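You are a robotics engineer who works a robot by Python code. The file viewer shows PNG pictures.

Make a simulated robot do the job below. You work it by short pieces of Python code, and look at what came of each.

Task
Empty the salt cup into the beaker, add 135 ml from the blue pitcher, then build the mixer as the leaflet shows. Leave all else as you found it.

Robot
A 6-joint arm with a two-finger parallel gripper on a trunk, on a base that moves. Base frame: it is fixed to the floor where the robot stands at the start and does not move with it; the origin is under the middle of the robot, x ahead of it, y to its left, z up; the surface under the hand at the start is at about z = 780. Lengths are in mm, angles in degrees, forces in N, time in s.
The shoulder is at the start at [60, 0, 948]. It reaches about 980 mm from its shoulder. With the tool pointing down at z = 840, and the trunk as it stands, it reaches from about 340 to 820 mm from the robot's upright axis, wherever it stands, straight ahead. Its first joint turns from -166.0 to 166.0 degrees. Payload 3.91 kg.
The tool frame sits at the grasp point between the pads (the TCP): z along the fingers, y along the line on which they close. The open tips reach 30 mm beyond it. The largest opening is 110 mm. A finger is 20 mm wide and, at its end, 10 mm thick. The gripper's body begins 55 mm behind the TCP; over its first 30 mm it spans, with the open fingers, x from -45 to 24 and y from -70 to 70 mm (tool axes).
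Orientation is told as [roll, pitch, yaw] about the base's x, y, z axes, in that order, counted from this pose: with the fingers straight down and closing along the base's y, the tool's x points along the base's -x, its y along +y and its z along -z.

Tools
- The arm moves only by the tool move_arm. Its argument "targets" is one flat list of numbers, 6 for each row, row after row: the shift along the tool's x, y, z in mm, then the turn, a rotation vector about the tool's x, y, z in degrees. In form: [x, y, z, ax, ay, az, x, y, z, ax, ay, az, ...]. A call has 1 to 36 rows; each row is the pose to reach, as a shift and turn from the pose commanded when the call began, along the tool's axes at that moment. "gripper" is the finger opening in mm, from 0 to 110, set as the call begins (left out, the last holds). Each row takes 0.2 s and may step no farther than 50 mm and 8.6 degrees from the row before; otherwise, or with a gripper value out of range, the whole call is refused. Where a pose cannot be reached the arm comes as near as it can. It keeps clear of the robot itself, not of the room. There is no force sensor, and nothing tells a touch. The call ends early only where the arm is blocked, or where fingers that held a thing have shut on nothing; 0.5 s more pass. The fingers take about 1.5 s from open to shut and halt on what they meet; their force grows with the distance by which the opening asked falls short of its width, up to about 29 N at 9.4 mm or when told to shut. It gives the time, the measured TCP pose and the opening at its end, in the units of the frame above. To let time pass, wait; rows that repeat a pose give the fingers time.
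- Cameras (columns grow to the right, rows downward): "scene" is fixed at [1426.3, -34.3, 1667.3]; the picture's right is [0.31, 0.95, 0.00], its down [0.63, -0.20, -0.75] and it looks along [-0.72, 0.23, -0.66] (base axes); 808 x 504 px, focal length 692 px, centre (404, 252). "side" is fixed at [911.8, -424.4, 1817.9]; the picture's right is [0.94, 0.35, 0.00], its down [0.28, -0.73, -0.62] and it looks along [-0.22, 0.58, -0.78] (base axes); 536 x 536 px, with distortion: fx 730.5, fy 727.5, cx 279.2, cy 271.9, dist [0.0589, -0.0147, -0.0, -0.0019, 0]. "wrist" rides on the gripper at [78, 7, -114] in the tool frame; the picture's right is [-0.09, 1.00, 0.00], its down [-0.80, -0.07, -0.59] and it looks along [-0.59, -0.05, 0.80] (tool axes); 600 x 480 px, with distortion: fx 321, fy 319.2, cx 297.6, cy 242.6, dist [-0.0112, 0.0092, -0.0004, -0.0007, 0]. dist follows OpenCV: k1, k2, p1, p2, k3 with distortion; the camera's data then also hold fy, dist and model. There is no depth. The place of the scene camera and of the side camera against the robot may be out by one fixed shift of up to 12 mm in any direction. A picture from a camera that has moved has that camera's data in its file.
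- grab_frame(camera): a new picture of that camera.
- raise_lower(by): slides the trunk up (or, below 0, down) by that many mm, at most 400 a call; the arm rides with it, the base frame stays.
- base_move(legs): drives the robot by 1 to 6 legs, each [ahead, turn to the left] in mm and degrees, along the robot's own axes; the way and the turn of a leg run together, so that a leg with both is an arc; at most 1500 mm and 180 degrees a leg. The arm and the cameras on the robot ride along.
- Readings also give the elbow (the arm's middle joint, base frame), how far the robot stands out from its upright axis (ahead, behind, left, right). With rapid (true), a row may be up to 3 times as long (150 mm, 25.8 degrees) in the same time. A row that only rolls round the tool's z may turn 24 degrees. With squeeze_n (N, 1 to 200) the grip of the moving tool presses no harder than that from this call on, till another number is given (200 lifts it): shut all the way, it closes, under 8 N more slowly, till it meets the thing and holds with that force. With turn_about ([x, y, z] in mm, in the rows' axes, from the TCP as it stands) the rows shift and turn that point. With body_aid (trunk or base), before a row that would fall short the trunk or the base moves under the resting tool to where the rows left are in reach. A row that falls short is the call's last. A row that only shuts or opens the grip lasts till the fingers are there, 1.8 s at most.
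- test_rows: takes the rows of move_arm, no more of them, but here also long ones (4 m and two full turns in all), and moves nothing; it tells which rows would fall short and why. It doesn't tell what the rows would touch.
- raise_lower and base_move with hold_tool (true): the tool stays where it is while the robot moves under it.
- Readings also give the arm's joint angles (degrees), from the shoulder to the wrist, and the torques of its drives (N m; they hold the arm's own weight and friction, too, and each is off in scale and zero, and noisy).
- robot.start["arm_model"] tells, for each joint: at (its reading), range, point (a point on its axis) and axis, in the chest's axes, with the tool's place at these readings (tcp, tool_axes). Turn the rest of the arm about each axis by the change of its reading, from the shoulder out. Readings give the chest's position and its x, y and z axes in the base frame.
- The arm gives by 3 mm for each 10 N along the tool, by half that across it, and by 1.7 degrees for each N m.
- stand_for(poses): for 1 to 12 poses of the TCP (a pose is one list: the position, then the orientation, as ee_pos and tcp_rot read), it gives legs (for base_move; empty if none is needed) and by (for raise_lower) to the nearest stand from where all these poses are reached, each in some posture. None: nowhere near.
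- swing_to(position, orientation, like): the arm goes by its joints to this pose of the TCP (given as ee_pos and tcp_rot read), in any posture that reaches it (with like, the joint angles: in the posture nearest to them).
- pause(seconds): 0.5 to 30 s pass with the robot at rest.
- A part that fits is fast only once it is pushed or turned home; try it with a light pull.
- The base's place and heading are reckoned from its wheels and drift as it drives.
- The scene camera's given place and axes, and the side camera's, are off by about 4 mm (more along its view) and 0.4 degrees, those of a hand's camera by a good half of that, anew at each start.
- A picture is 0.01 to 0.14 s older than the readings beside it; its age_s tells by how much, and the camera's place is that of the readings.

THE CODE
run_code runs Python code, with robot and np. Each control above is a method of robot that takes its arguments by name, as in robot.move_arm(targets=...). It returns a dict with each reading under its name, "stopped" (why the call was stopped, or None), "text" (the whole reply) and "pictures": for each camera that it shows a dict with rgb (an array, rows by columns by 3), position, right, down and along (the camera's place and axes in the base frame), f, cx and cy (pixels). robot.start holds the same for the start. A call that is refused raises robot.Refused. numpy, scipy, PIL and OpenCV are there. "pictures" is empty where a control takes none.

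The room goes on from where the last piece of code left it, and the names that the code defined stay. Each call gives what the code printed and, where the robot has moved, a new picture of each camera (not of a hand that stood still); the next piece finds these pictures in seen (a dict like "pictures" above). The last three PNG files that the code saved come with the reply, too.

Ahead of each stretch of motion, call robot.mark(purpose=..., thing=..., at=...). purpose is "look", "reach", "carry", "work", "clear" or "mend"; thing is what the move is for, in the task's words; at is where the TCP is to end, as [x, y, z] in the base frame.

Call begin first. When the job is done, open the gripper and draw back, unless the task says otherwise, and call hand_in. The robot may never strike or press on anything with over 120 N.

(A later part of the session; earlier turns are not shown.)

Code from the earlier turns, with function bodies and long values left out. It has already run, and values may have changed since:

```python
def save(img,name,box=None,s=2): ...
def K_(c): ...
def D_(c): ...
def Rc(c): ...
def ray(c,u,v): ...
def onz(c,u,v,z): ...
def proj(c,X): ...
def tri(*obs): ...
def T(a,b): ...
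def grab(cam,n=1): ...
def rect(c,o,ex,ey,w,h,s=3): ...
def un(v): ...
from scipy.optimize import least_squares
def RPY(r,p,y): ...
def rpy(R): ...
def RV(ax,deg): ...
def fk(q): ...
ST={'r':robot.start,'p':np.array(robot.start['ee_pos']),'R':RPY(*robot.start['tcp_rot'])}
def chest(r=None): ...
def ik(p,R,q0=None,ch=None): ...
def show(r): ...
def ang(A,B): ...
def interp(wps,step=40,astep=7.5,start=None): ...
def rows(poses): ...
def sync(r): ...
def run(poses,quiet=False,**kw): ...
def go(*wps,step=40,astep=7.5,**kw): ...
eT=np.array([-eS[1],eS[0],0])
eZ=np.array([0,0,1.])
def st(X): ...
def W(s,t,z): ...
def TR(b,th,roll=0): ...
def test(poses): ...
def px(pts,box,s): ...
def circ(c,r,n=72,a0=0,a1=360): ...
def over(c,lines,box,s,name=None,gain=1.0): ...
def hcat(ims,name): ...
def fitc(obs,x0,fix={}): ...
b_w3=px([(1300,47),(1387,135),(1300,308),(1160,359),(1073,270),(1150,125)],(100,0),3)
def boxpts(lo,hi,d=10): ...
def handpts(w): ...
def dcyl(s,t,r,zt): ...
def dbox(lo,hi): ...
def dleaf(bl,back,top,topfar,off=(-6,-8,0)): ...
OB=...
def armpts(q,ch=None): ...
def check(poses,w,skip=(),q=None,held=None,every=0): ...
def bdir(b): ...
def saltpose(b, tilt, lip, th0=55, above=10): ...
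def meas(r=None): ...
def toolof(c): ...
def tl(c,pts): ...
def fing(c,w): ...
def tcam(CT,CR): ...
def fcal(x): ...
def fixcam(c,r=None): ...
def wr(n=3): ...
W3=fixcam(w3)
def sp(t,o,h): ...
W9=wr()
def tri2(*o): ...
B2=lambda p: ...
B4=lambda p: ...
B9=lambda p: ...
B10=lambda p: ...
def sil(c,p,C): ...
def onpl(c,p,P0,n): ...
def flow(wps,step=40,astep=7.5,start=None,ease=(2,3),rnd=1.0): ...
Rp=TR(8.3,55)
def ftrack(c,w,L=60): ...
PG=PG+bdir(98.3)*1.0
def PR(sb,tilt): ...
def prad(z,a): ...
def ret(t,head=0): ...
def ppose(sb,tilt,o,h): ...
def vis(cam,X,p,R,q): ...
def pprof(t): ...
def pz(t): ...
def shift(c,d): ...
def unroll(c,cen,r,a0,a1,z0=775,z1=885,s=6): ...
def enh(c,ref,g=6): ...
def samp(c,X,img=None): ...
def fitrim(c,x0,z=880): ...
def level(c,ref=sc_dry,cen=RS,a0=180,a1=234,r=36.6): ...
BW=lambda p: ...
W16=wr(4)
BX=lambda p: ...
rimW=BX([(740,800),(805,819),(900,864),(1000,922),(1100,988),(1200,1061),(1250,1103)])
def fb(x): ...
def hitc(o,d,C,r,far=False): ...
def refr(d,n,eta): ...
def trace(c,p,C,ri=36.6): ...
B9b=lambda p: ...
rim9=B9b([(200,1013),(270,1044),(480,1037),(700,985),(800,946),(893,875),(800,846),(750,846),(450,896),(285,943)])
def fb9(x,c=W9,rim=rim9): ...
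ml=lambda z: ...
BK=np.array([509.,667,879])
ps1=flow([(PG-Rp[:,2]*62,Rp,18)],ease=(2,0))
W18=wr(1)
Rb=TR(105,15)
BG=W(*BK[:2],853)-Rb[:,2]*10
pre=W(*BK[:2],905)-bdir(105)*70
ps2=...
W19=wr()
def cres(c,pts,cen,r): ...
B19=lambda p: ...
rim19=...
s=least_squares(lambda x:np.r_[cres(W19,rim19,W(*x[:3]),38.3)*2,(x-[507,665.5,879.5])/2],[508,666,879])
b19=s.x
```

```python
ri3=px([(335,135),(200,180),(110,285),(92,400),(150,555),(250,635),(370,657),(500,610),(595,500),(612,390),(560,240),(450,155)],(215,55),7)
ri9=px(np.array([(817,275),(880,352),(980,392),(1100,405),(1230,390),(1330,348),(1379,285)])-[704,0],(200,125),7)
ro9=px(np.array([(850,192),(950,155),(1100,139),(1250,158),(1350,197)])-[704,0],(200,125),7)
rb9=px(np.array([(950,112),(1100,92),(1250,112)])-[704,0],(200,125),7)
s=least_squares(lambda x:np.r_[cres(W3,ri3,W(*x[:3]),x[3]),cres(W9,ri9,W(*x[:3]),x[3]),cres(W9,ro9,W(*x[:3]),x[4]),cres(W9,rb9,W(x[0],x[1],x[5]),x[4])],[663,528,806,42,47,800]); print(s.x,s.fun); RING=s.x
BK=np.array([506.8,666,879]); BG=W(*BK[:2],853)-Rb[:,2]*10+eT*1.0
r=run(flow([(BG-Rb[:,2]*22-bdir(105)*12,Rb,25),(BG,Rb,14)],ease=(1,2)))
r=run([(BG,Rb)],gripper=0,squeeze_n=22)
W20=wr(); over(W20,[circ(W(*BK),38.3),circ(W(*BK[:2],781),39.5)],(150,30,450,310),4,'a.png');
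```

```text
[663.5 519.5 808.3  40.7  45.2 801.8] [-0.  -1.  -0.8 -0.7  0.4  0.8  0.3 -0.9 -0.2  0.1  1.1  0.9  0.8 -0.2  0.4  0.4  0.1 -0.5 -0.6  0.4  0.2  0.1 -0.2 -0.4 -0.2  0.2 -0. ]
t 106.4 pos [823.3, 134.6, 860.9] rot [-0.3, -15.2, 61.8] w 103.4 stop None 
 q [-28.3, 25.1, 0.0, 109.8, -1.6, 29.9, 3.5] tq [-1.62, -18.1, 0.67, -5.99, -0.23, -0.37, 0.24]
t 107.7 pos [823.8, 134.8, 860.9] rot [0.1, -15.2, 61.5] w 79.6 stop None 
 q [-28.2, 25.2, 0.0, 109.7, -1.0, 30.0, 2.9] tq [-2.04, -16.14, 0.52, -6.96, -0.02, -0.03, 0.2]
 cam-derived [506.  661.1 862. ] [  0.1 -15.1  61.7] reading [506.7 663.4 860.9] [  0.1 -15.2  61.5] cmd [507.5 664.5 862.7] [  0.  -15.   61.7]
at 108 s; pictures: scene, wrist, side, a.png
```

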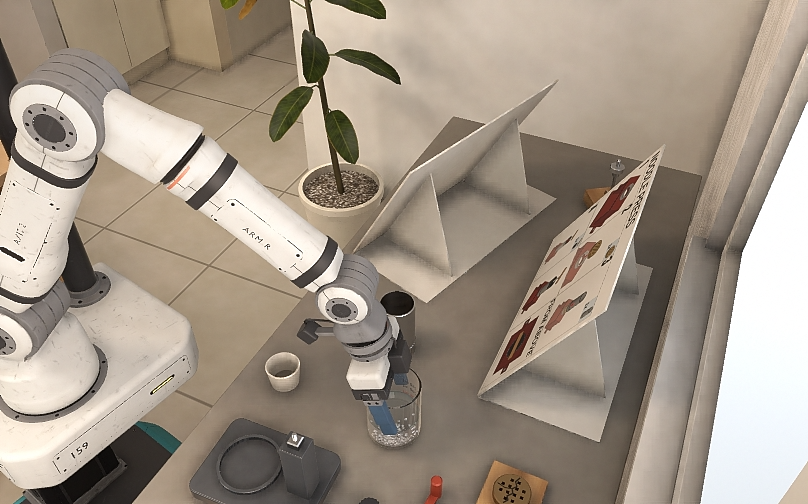

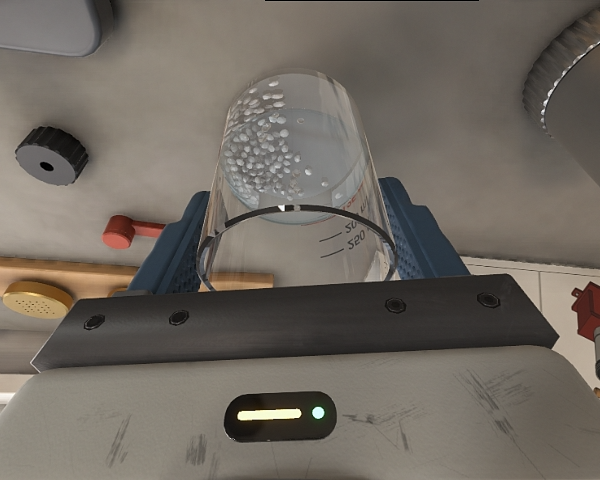

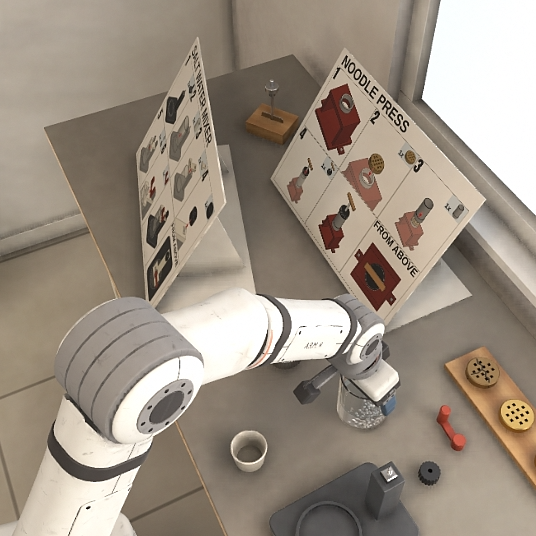

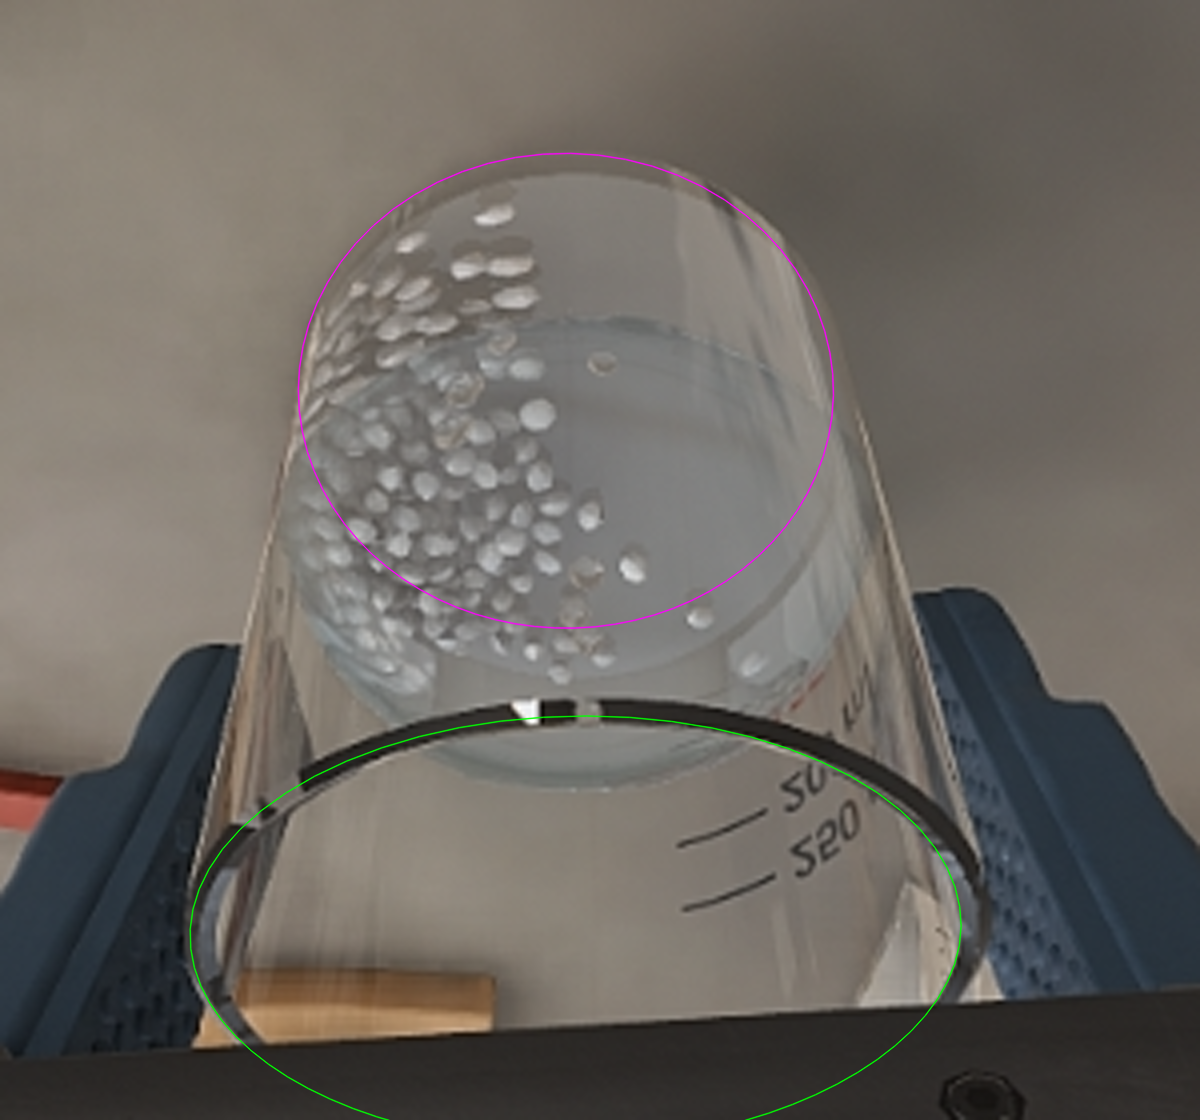

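```python
pm,Rm=toolof(W20); bbT=Rm.T@(W(506.2,665.5,780.5)-pm); print(bbT)
bbT[1]=0
upT=Rm.T@eZ
BKT=np.vstack([(circ(eZ*z,40,24))@Rm+bbT for z in (0,30,60,98)])
Rb2=TR(91,15)
def bp(s,t,z,R=Rb2): return W(s,t,z)-R@bbT
OB.pop('beaker')
ps=flow([(BG+eZ*25,Rb,14),(bp(530,600,840,TR(101,15)),TR(101,15),24),(bp(590,528,840,TR(96,15)),TR(96,15),24),(bp(655,520,832),Rb2,20),(bp(663.5,520.5,818),Rb2,10)]); check(ps,80,held=BKT)
robot.mark(purpose='carry',thing='beaker',at=list(bp(663.5,520,802)))
r=run(ps); W21=wr()
def held(c,cen,r,ax):
    p,R=toolof(c); u=un(np.cross(ax,[0,1,0])); v=np.cross(ax,u); a=np.linspace(0,2*np.pi,73)[:,None]; return (cen+r*(np.cos(a)*u+np.sin(a)*v))@R.T+p
print(st(tl(W21,bbT)))
over(W21,[circ(W(*RING[:3]),41),circ(W(*RING[:3]),45.5),held(W21,bbT,40,upT)],(190,30,400,210),6,'a.png',1.3);
save(W21,'b.png',(190,30,400,210),6)
```

```text
[18.1 -0.9 78.9]
n 18 ikerr 0.0 qmin [-28.3   0.2   0.  108.5  -3.1  27.1  -0.7] qmax [-11.6  25.1   0.  136.2   0.3  34.2   8.9] maxstep [2.9 3.2 0.  3.3 0.7 1.3 2. ]
{('table', 'held'): (5.0, 0), ('post', 'fing'): (30.9, 8), ('post', 'held'): (26.6, 12), ('plate', 'held'): (14.9, 17)}
t 112.1 pos [836.9, -79.9, 899.5] rot [0.0, -14.7, 47.8] w 79.6 stop None 
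 q [-11.2, 1.7, 0.0, 136.2, 0.6, 27.4, -1.4] tq [-1.82, -10.4, 0.68, -7.39, -0.18, -0.58, 0.15]
 cam-derived [663.3 517.1 897.7] [  0.1 -14.6  47.7] reading [663.5 516.3 899.5] [  0.  -14.7  47.8] cmd [663.6 517.6 898.9] [  0.  -15.   47.7]
[663.3 519.1 817.7]
at 112 s; pictures: scene, wrist, side, a.png, b.png
```

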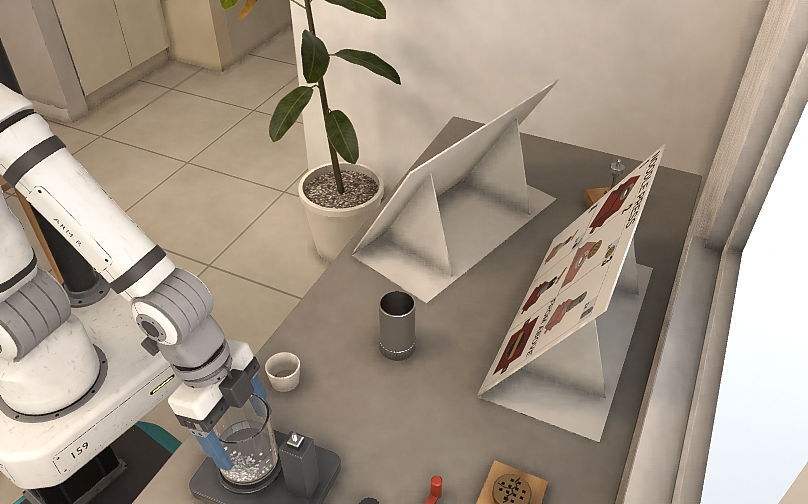

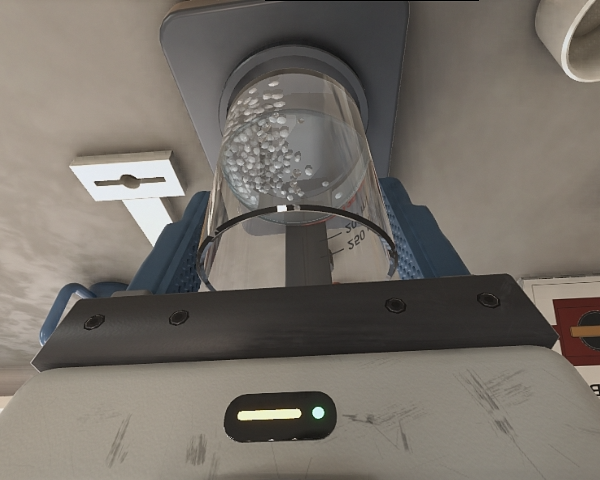

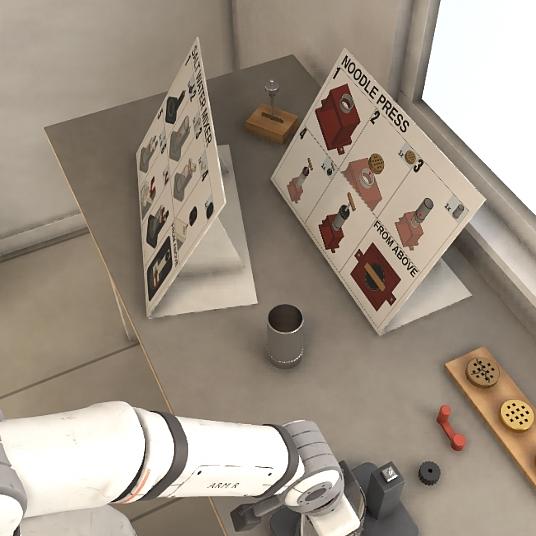

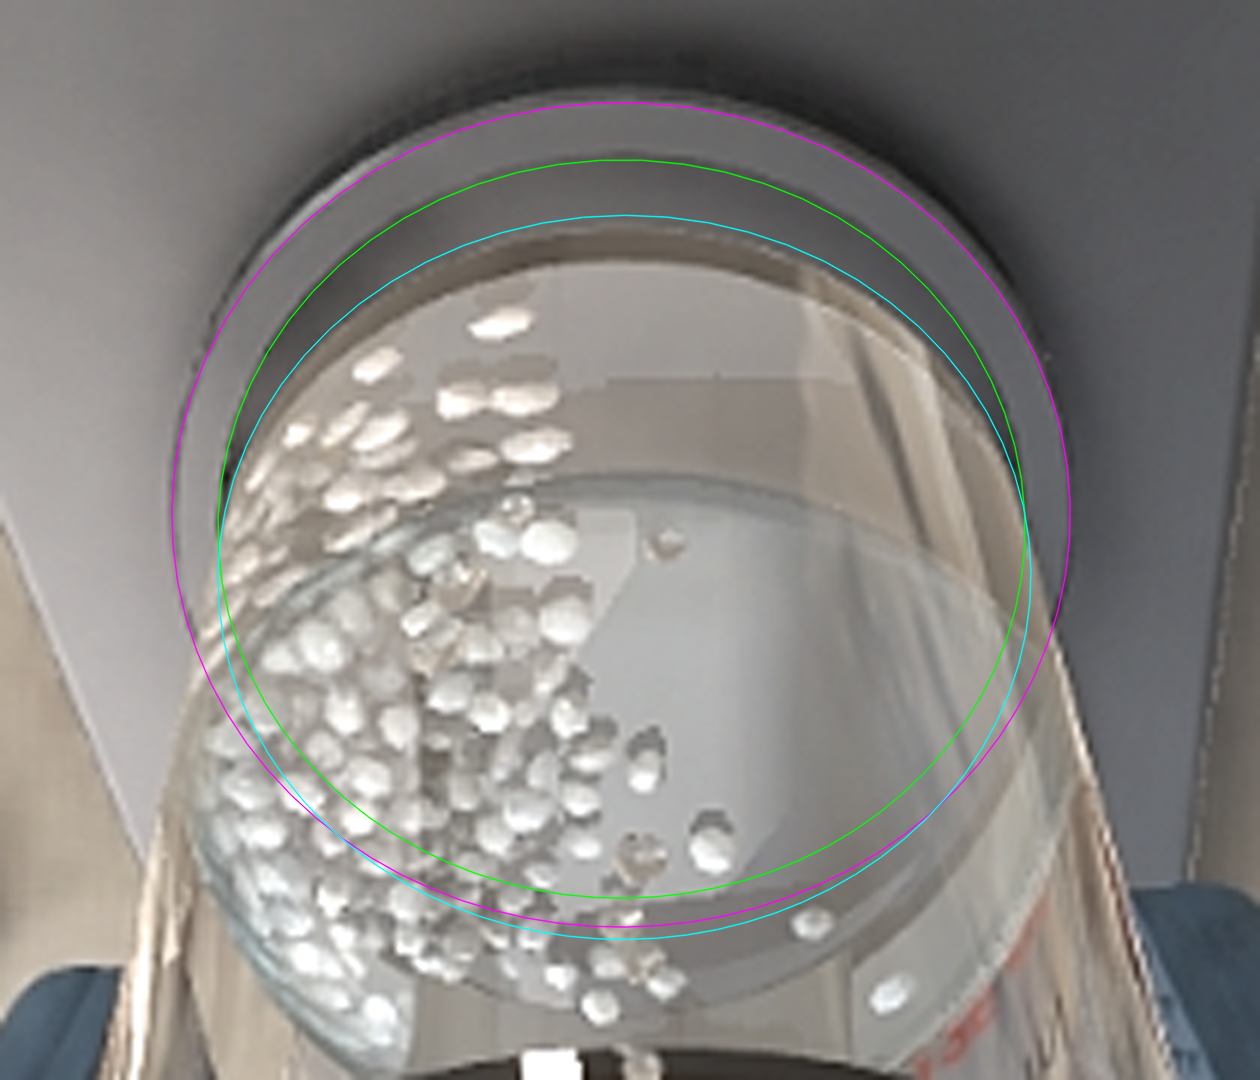

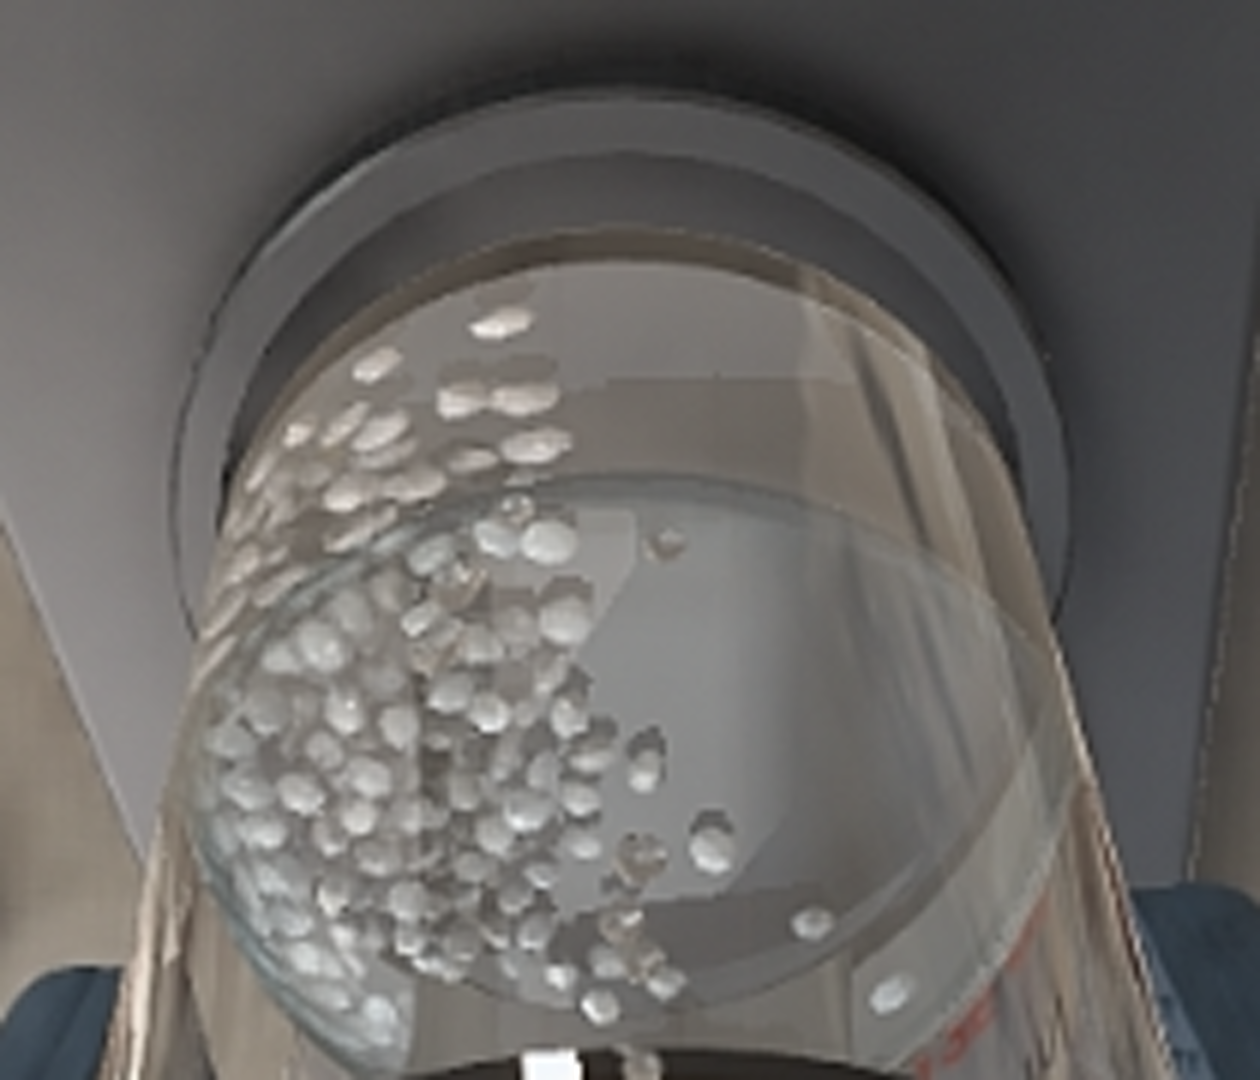

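```python
p0=ST['p'].copy()
r=go((p0-eT*1.0-eZ*7,None,3.5),(p0-eT*1.0-eZ*16.5,None,2.5))
W22=wr(); print(st(tl(W22,bbT)))
over(W22,[circ(W(*RING[:3]),41),circ(W(*RING[:3]),45.5),held(W22,bbT,40,upT)],(190,30,400,210),5,'a.png',1.3);
c1=grab('scene',3); save(c1,'b.png',(180,380,350,504),7)
```

```text
t 114.0 pos [835.9, -80.9, 882.8] rot [0.0, -15.0, 47.8] w 79.6 stop None 
 q [-11.2, 3.2, 0.0, 137.7, 0.7, 24.1, -1.6] tq [-2.31, -9.19, 0.95, -6.15, -0.25, -0.3, 0.23]
 cam-derived [664.1 514.3 882.5] [  0.1 -14.9  47.7] reading [663.5 514.8 882.8] [  0.  -15.   47.8] cmd [663.6 516.6 882.4] [  0.  -15.   47.7]
[663.6 517.4 801.7]
at 114 s; pictures: scene, wrist, side, a.png, b.png
```

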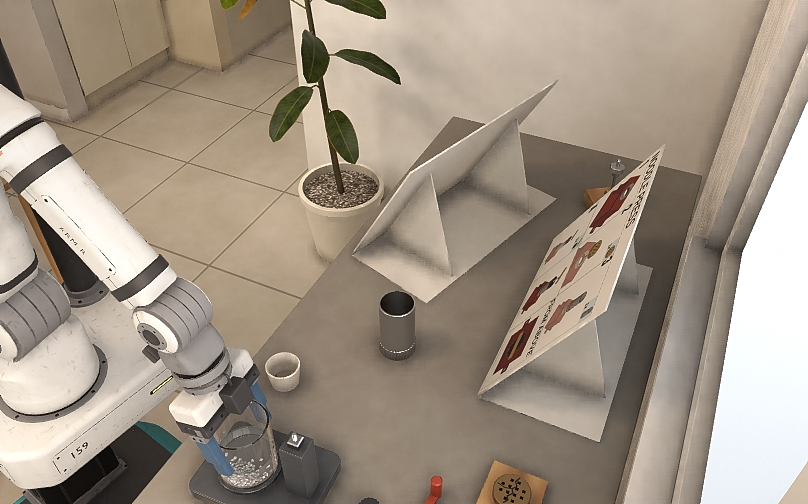

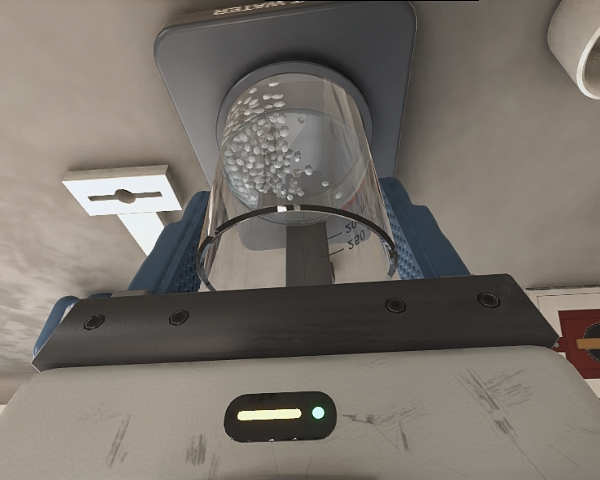

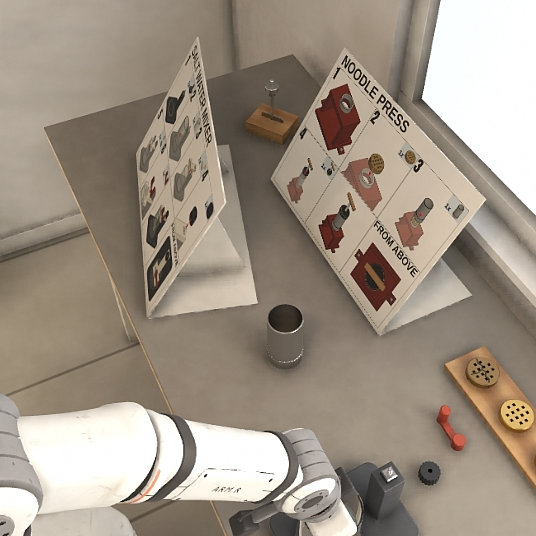

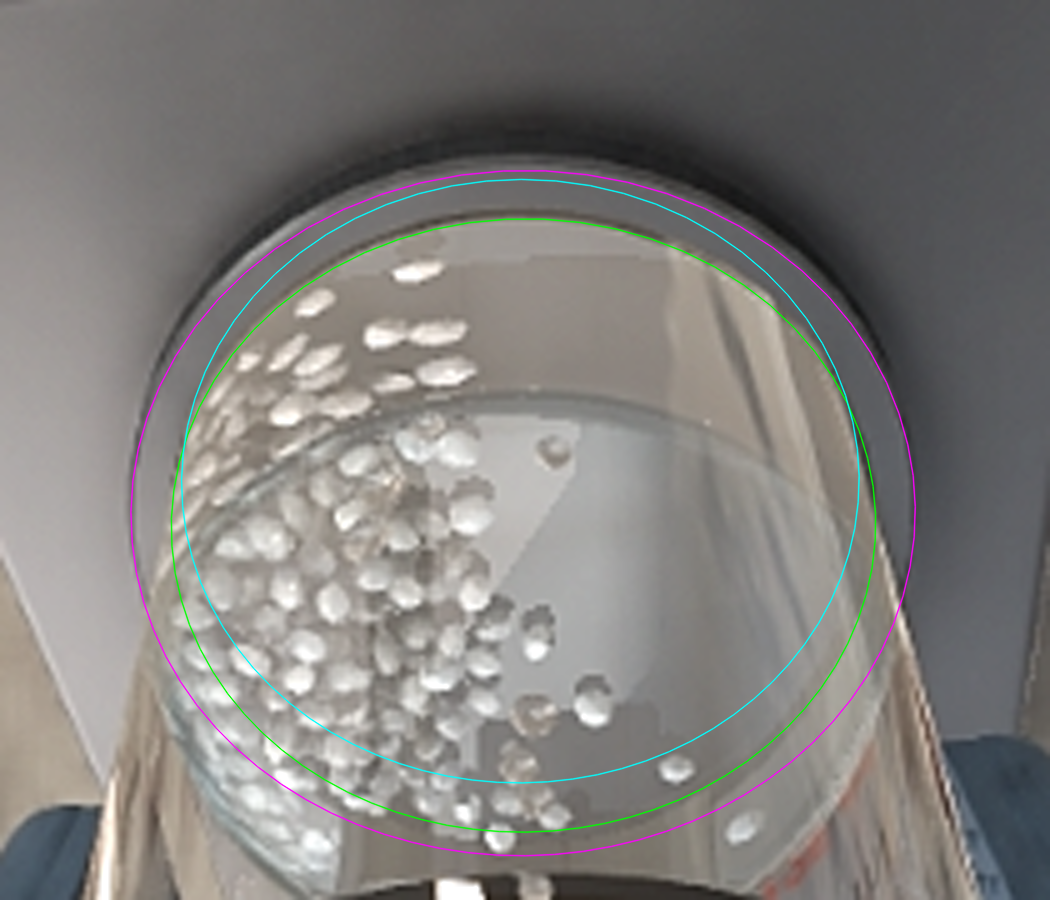

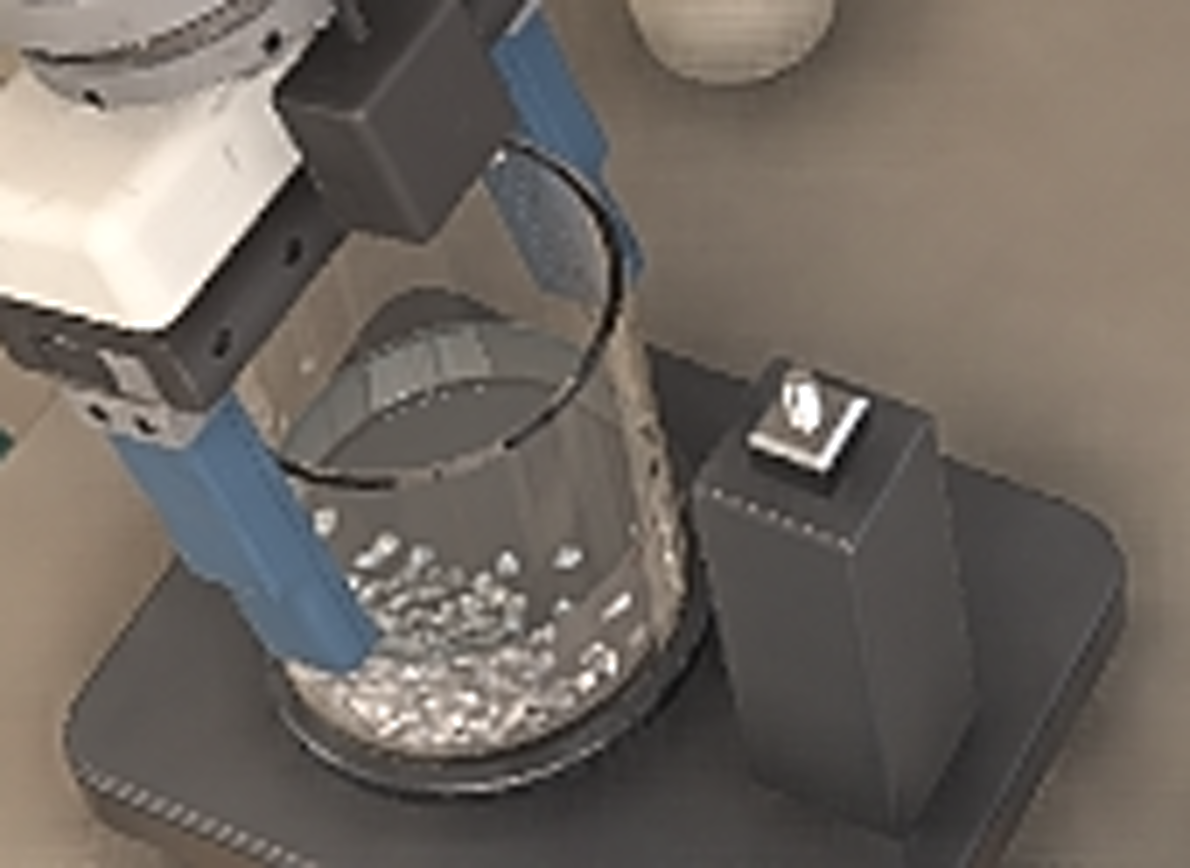

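```python
p0=ST['p'].copy()
r=go((p0-eZ*2,None,2))
robot.mark(purpose='clear',thing='beaker',at=list(W(680,545,985)))
r=run([(ST['p'],Rb2)],gripper=100)
OB['beaker']=dcyl(663.5,519,41,901)
ps=flow([(p0+eZ*62,TR(91,10),28),(W(690,560,985),TR(90,3),30)],ease=(1,2)); check(ps,100)
r=run(ps); W23=wr()
save(W23,'a.png',(100,0,500,300),3.5)
```

```text
t 114.4 pos [835.8, -81.0, 882.6] rot [0.1, -15.1, 47.8] w 79.6 stop None 
 q [-11.2, 3.3, 0.0, 137.8, 0.8, 23.9, -1.7] tq [-1.65, -5.8, 0.37, -4.94, -0.12, 0.03, 0.21]
t 115.2 pos [836.8, -80.3, 880.4] rot [0.1, -15.1, 47.8] w 99.8 stop None 
 q [-11.2, 3.6, 0.0, 138.0, 0.8, 23.3, -1.7] tq [-1.47, -9.26, 0.31, -6.11, -0.18, -0.29, 0.21]
n 7 ikerr 0.0 qmin [-11.4  -0.3   0.  115.2   0.2  26.5  -3.4] qmax [ -7.8   4.9   0.  136.5   0.4  56.9  -0.8] maxstep [1.4 2.4 0.  5.9 0.1 6.9 1. ]
{('beaker', 'fing'): (9.0, 1), ('post', 'fing'): (34.6, 5)}
t 117.1 pos [888.9, -66.9, 985.1] rot [0.2, -2.8, 46.8] w 99.8 stop None 
 q [-7.3, 4.9, 0.0, 115.1, 0.5, 57.1, -4.2] tq [-2.25, -11.21, 0.4, -6.74, -0.25, -0.08, 0.25]
 cam-derived [691.7 558.8 985. ] [ 0.3 -2.8 46.7] reading [692.4 561.4 985.1] [ 0.2 -2.8 46.8] cmd [690. 560. 985.] [ 0.  -3.  46.7]
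at 117 s; pictures: scene, wrist, side, a.png
```

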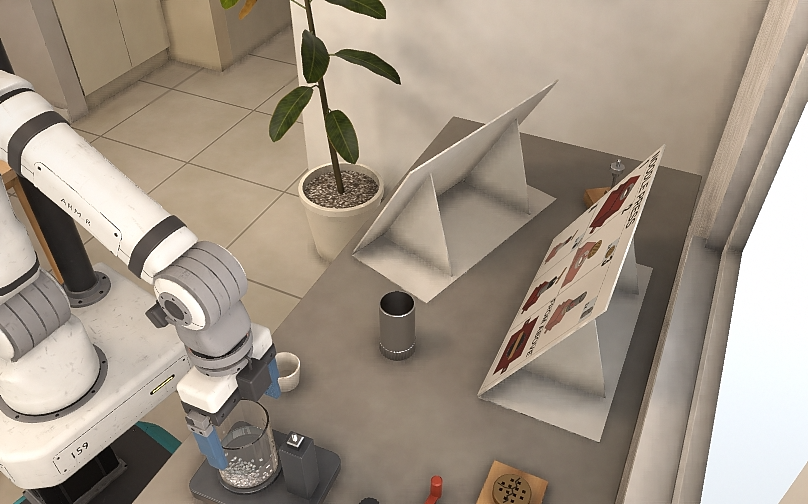

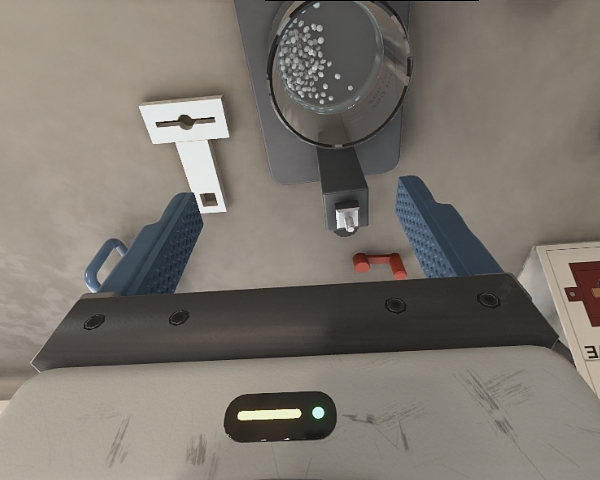

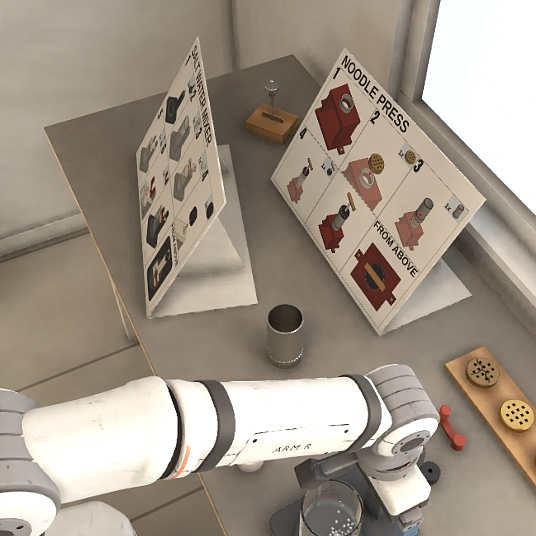

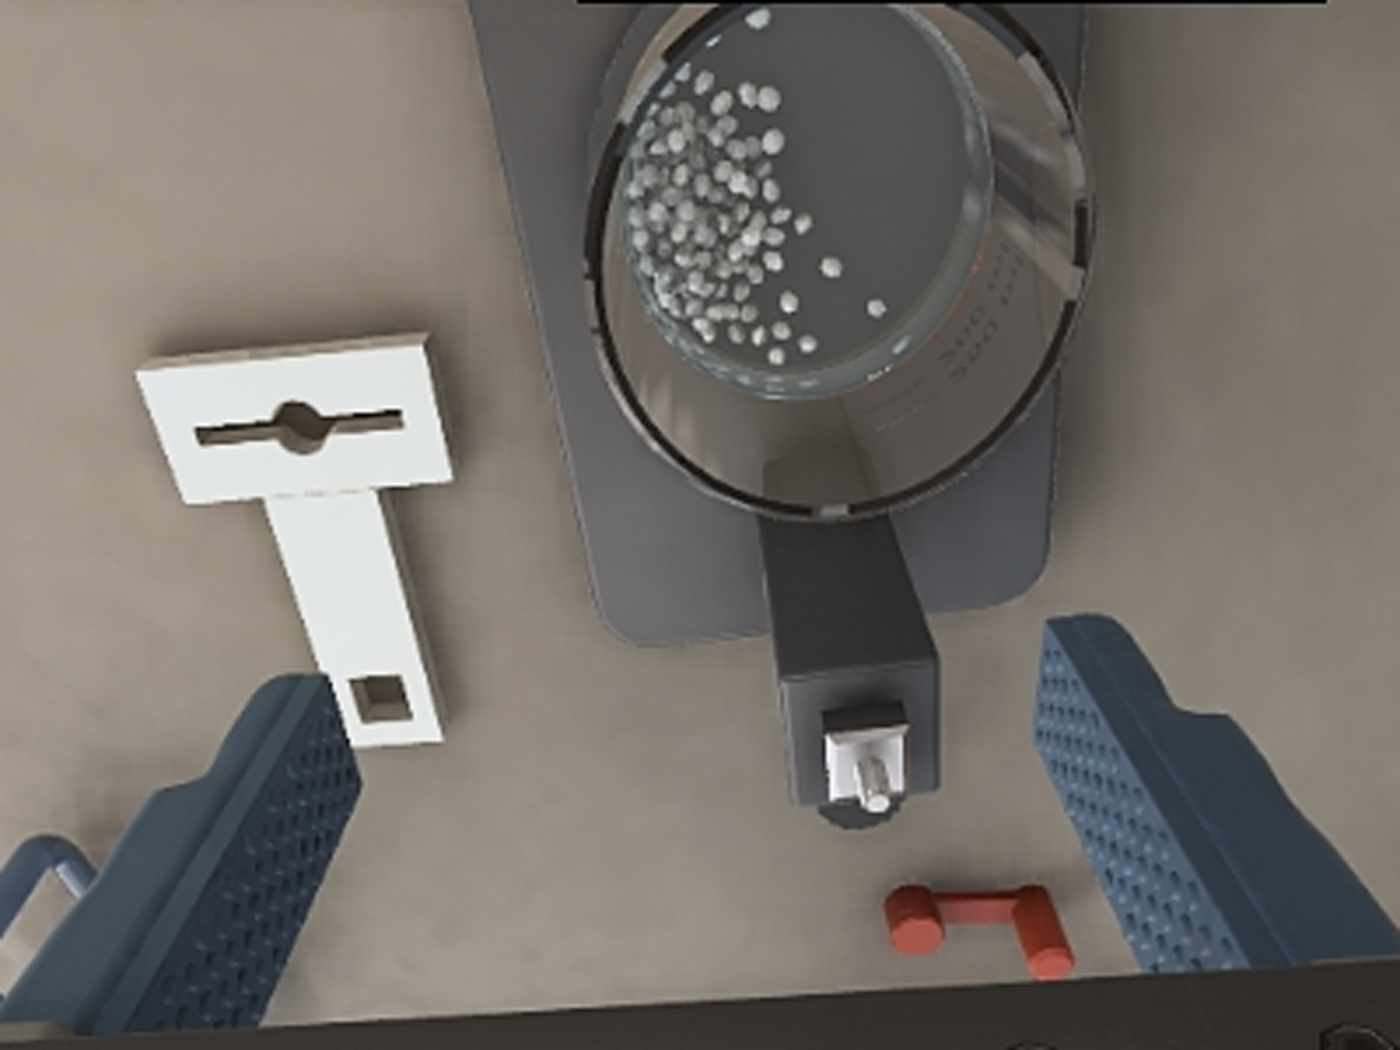

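```python
hcat([over(W23,[],(315,180,380,245),10,gain=1.2),over(W3,[],(308,165,368,220),10,gain=1.2),over(W9,[],(310,240,360,290),10,gain=1.2)],'a.png')
hcat([over(W23,[],(130,88,240,220),7),over(W3,[],(225,168,330,245),7)],'b.png')
```

```text
at 117 s; pictures: a.png, b.png
```

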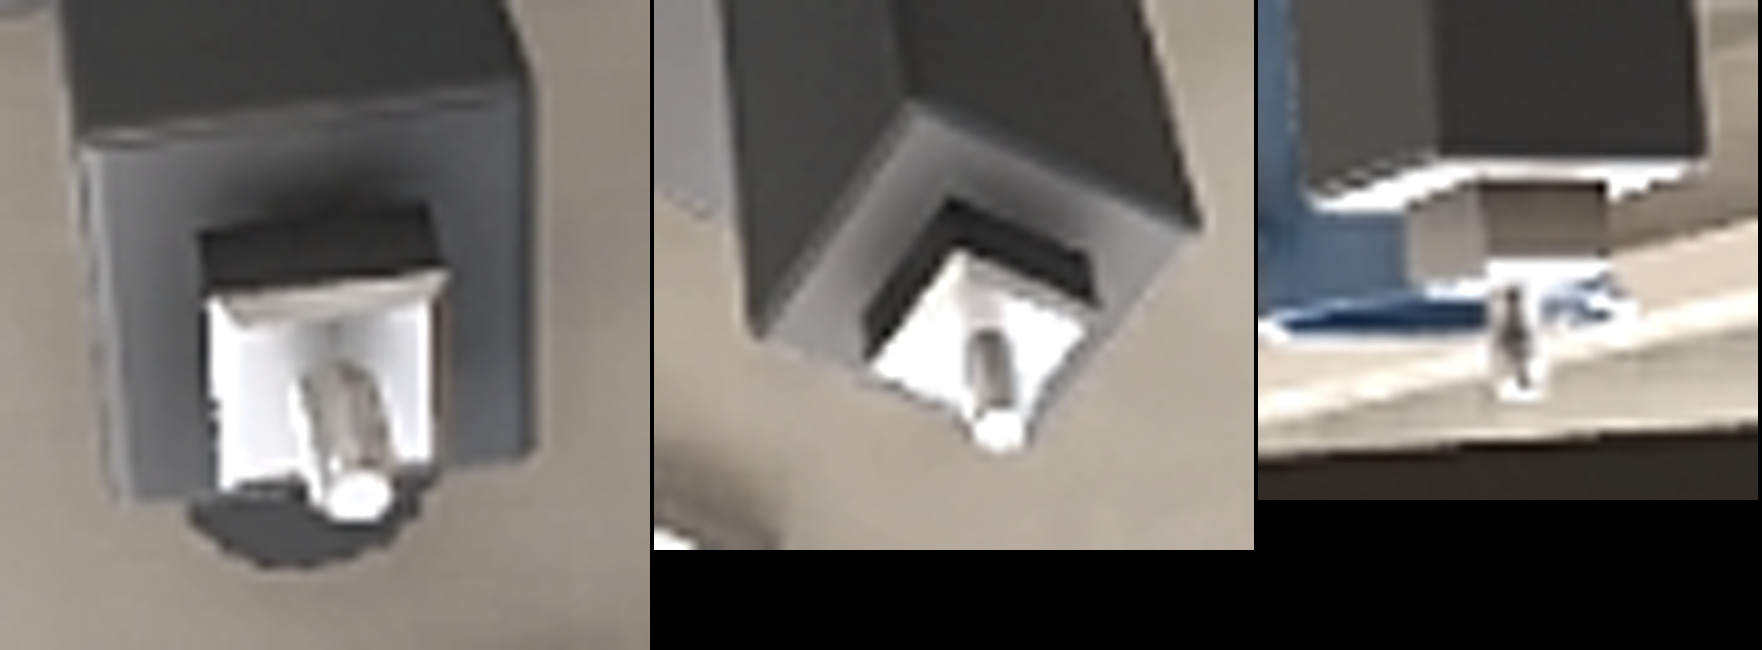

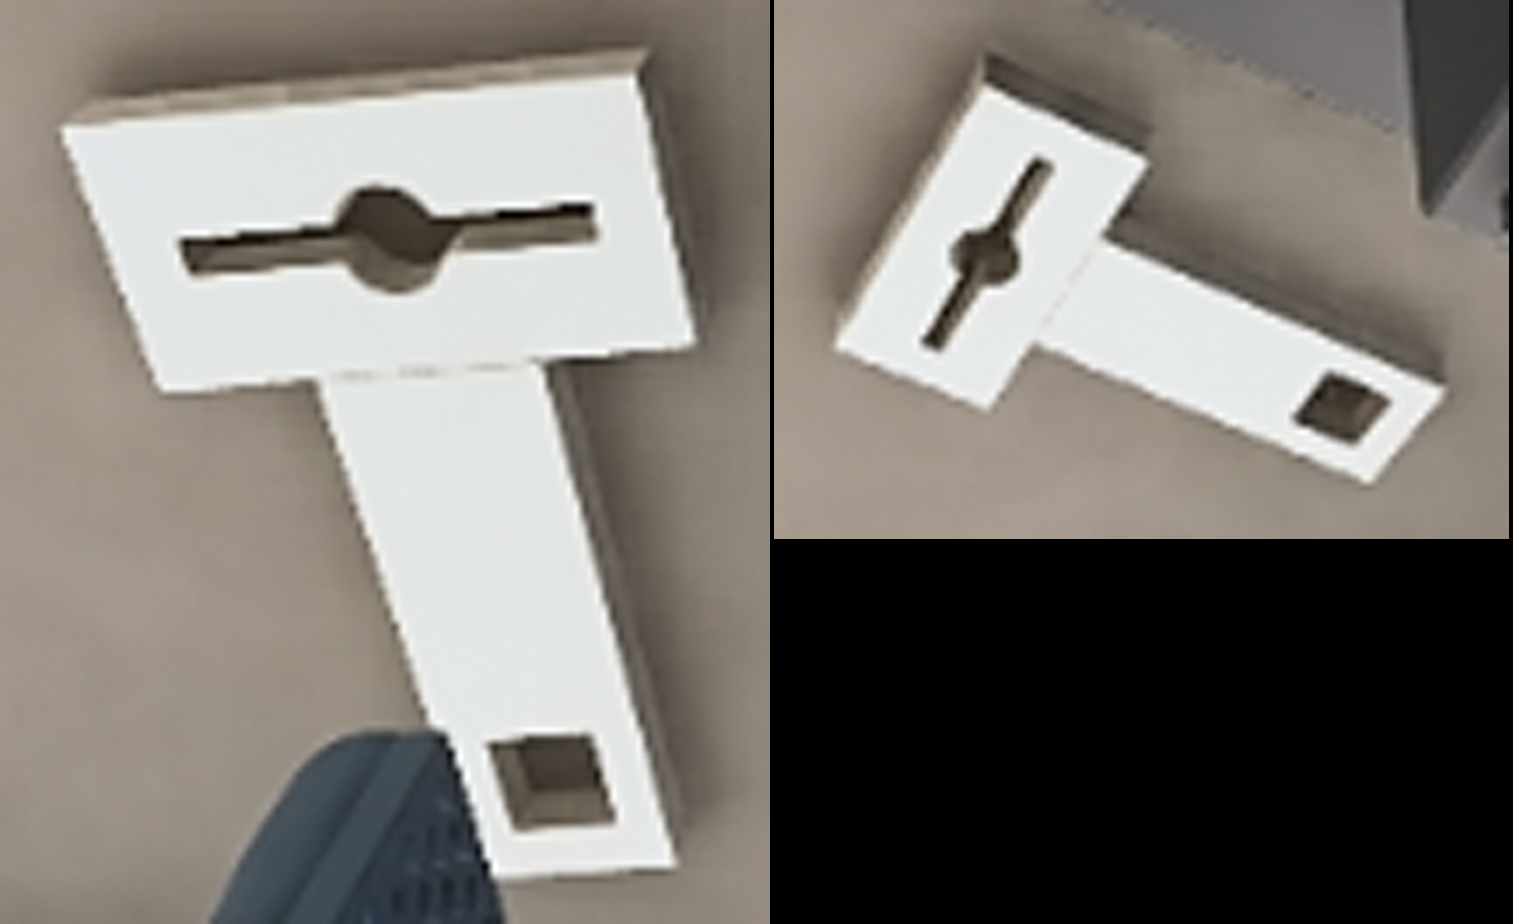

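```python
A23=lambda p:px(p,(315,180),10); A3=lambda p:px(np.array(p)-[654,0],(308,165),10); A9=lambda p:px(np.array(p)-[1258,0],(310,240),10)
for n,a,b_,c in [('post -s-t',(528,90),(912,100),(1440,160)),('post +s-t',(80,140),(757,338),(1308,196)),('post -s+t',(535,458),(1201,232),(1703,158)),('pegb -s-t',(428,208),(948,200),(1480,180)),('pegb +s-t',(200,233),(866,320),(1407,200)),('pegt -s-t',(447,268),(958,247),(1484,258)),('pegt +s-t',(207,295),(870,368),(1410,280)),('stud',(359,495),(997,431),(1518,395))]:
    print(n,tri2((W23,A23(a)),(W3,A3(b_)),(W9,A9(c))),tri2((W23,A23(a)),(W9,A9(c)))[0])
T23=lambda p:px(p,(130,88),7); T3=lambda p:px(np.array(p)-[774,0],(225,168),7)
for n,a,b_ in [('head -s-t',(638,73),(985,83)),('head +s-t',(62,128),(836,347)),('head -s+t',(696,345),(1147,160)),('head +s+t',(162,394),(989,410)),('neck -s',(544,362),(1106,238)),('neck +s',(317,378),(1036,343)),('end -s',(678,865),(1447,390)),('h -s-t',(595,733),(1330,370)),('h +s-t',(487,739),(1294,421)),('h -s+t',(616,823),(1391,396)),('h +s+t',(514,830),(1354,447)),('slot -s',(595,221),(1046,162)),('slot +s',(184,258),(930,347)),('bore',(389,240),(984,257))]:
    print(n,tri2((W23,T23(a)),(W3,T3(b_))),st(onz(W23,*T23(a),792.5)))
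```

```text
post -s-t (array([645.3, 586.8, 903. ]), [0.6, 0.6, 0.5]) [645.7 586.9 903.2]
post +s-t (array([675.7, 589.4, 901.7]), [0.2, 0.3, 0.3]) [675.9 589.3 901.8]
post -s+t (array([643.2, 619. , 902.4]), [0.3, 0.2, 0.5]) [643.2 618.9 902.4]
pegb -s-t (array([651.9, 595.6, 903.7]), [0.2, 0.2, 0.1]) [652.  595.7 903.8]
pegb +s-t (array([667.6, 596.8, 903.2]), [0.1, 0.2, 0.1]) [667.8 596.8 903.3]
pegt -s-t (array([651.7, 595.4, 912. ]), [0.3, 0.4, 0.2]) [652.  595.4 912.1]
pegt +s-t (array([667.6, 596.4, 911.9]), [0.5, 0.6, 0.3]) [668.  596.4 912.1]
stud (array([659.4, 603.7, 925.7]), [0.2, 0.3, 0.1]) [659.6 603.7 925.8]
head -s-t (array([758. , 549.7, 789.1]), [0.1, 0.1]) [757.2 549.  792.5]
head +s-t (array([833.9, 550.2, 789. ]), [0.1, 0.1]) [832.3 549.4 792.5]
head -s+t (array([758. , 584.9, 790. ]), [0.3, 0.3]) [757.5 584.3 792.5]
head +s+t (array([833.8, 585.8, 789.6]), [0.1, 0.1]) [832.4 584.9 792.5]
neck -s (array([780. , 586.6, 788.5]), [0.2, 0.2]) [778.7 584.9 792.5]
neck +s (array([812. , 586.2, 788.7]), [0.4, 0.4]) [810.4 584.5 792.5]
end -s (array([779.4, 669.4, 790.1]), [0.2, 0.2]) [778.7 668.1 792.5]
h -s-t (array([786.7, 644.1, 790.4]), [0.1, 0.1]) [786.  643.  792.5]
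h +s-t (array([804.6, 645.4, 788.2]), [0.4, 0.4]) [802.8 642.6 792.5]
h -s+t (array([787.4, 660.4, 789.6]), [0.6, 0.6]) [786.7 659.4 792.5]
h +s+t (array([804.2, 661. , 789.3]), [0.2, 0.2]) [803.1 659.3 792.5]
slot -s (array([767.6, 567.3, 790.9]), [0.1, 0.1]) [767.1 566.7 792.5]
slot +s (array([824.2, 567.7, 789. ]), [0.2, 0.2]) [822.7 566.9 792.5]
bore (array([795.5, 567.2, 790.5]), [0.3, 0.3]) [794.9 566.9 792.5]
at 117 s; pictures: none, as the robot has not moved
```

```python
E=lambda p:st(onz(W23,*px(p,(100,0),3.5),801))
for a,b_ in [((471,5),(598,605)),((1084,10),(1046,565))]:
    d=E(b_)-E(a); print(E(a),E(b_),np.degrees(np.arctan2(d[1],d[0])))
Rt=TR(90.1,0); TG=W(795,643,813)
ps=flow([(W(775,615,950),Rt,35),(TG+eZ*35,Rt,30)]); check(ps,60)
robot.mark(purpose='reach',thing='mixer T-arm',at=list(TG))
r=run(ps,gripper=56); W24=wr()
def tarm(hole,b):
    u=bdir(b); v=bdir(b-90); f=lambda L:np.array([hole+u*y+v*x for x,y in L])
    return [f([(-16,16.5),(16,16.5),(16,-66.5),(38,-66.5),(38,-102.5),(-38,-102.5),(-38,-66.5),(-16,-66.5),(-16,16.5)]),f([(-8.5,-8.5),(8.5,-8.5),(8.5,8.5),(-8.5,8.5),(-8.5,-8.5)]),f([(-28,-86.7),(28,-86.7),(28,-82.3),(-28,-82.3),(-28,-86.7)])]
over(W24,tarm(W(795,651.5,792),90.1),(180,0,420,260),4,'a.png');
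```

```text
[729.8 481.7 801. ] [722.  620.7 801. ] 93.22267812352955
[601.8 492.9 801. ] [595.2 619.1 801. ] 92.99466453334686
n 10 ikerr 0.0 qmin [ -6.9   5.8   0.  104.7   0.   46.6 -14.4] qmax [  3.2  28.7   0.  114.6   0.3  57.3  -4.3] maxstep [3.  3.8 0.  3.2 0.1 3.1 3. ]
{('post', 'fing'): (20.3, 2), ('plate', 'fing'): (29.2, 9), ('T', 'fing'): (24.0, 9)}
t 119.5 pos [1017.7, -80.0, 847.5] rot [0.0, -0.1, 46.8] w 57.0 stop None 
 q [3.4, 28.5, 0.0, 105.3, 0.0, 46.1, -14.6] tq [-1.71, -17.31, 0.63, -6.2, -0.25, -0.03, 0.24]
 cam-derived [794.6 640.6 846.4] [-0.1 -0.  46.8] reading [795.1 640.3 847.5] [-0.  -0.1 46.8] cmd [795. 643. 848.] [ 0.   0.  46.8]
at 119 s; pictures: scene, wrist, side, a.png
```

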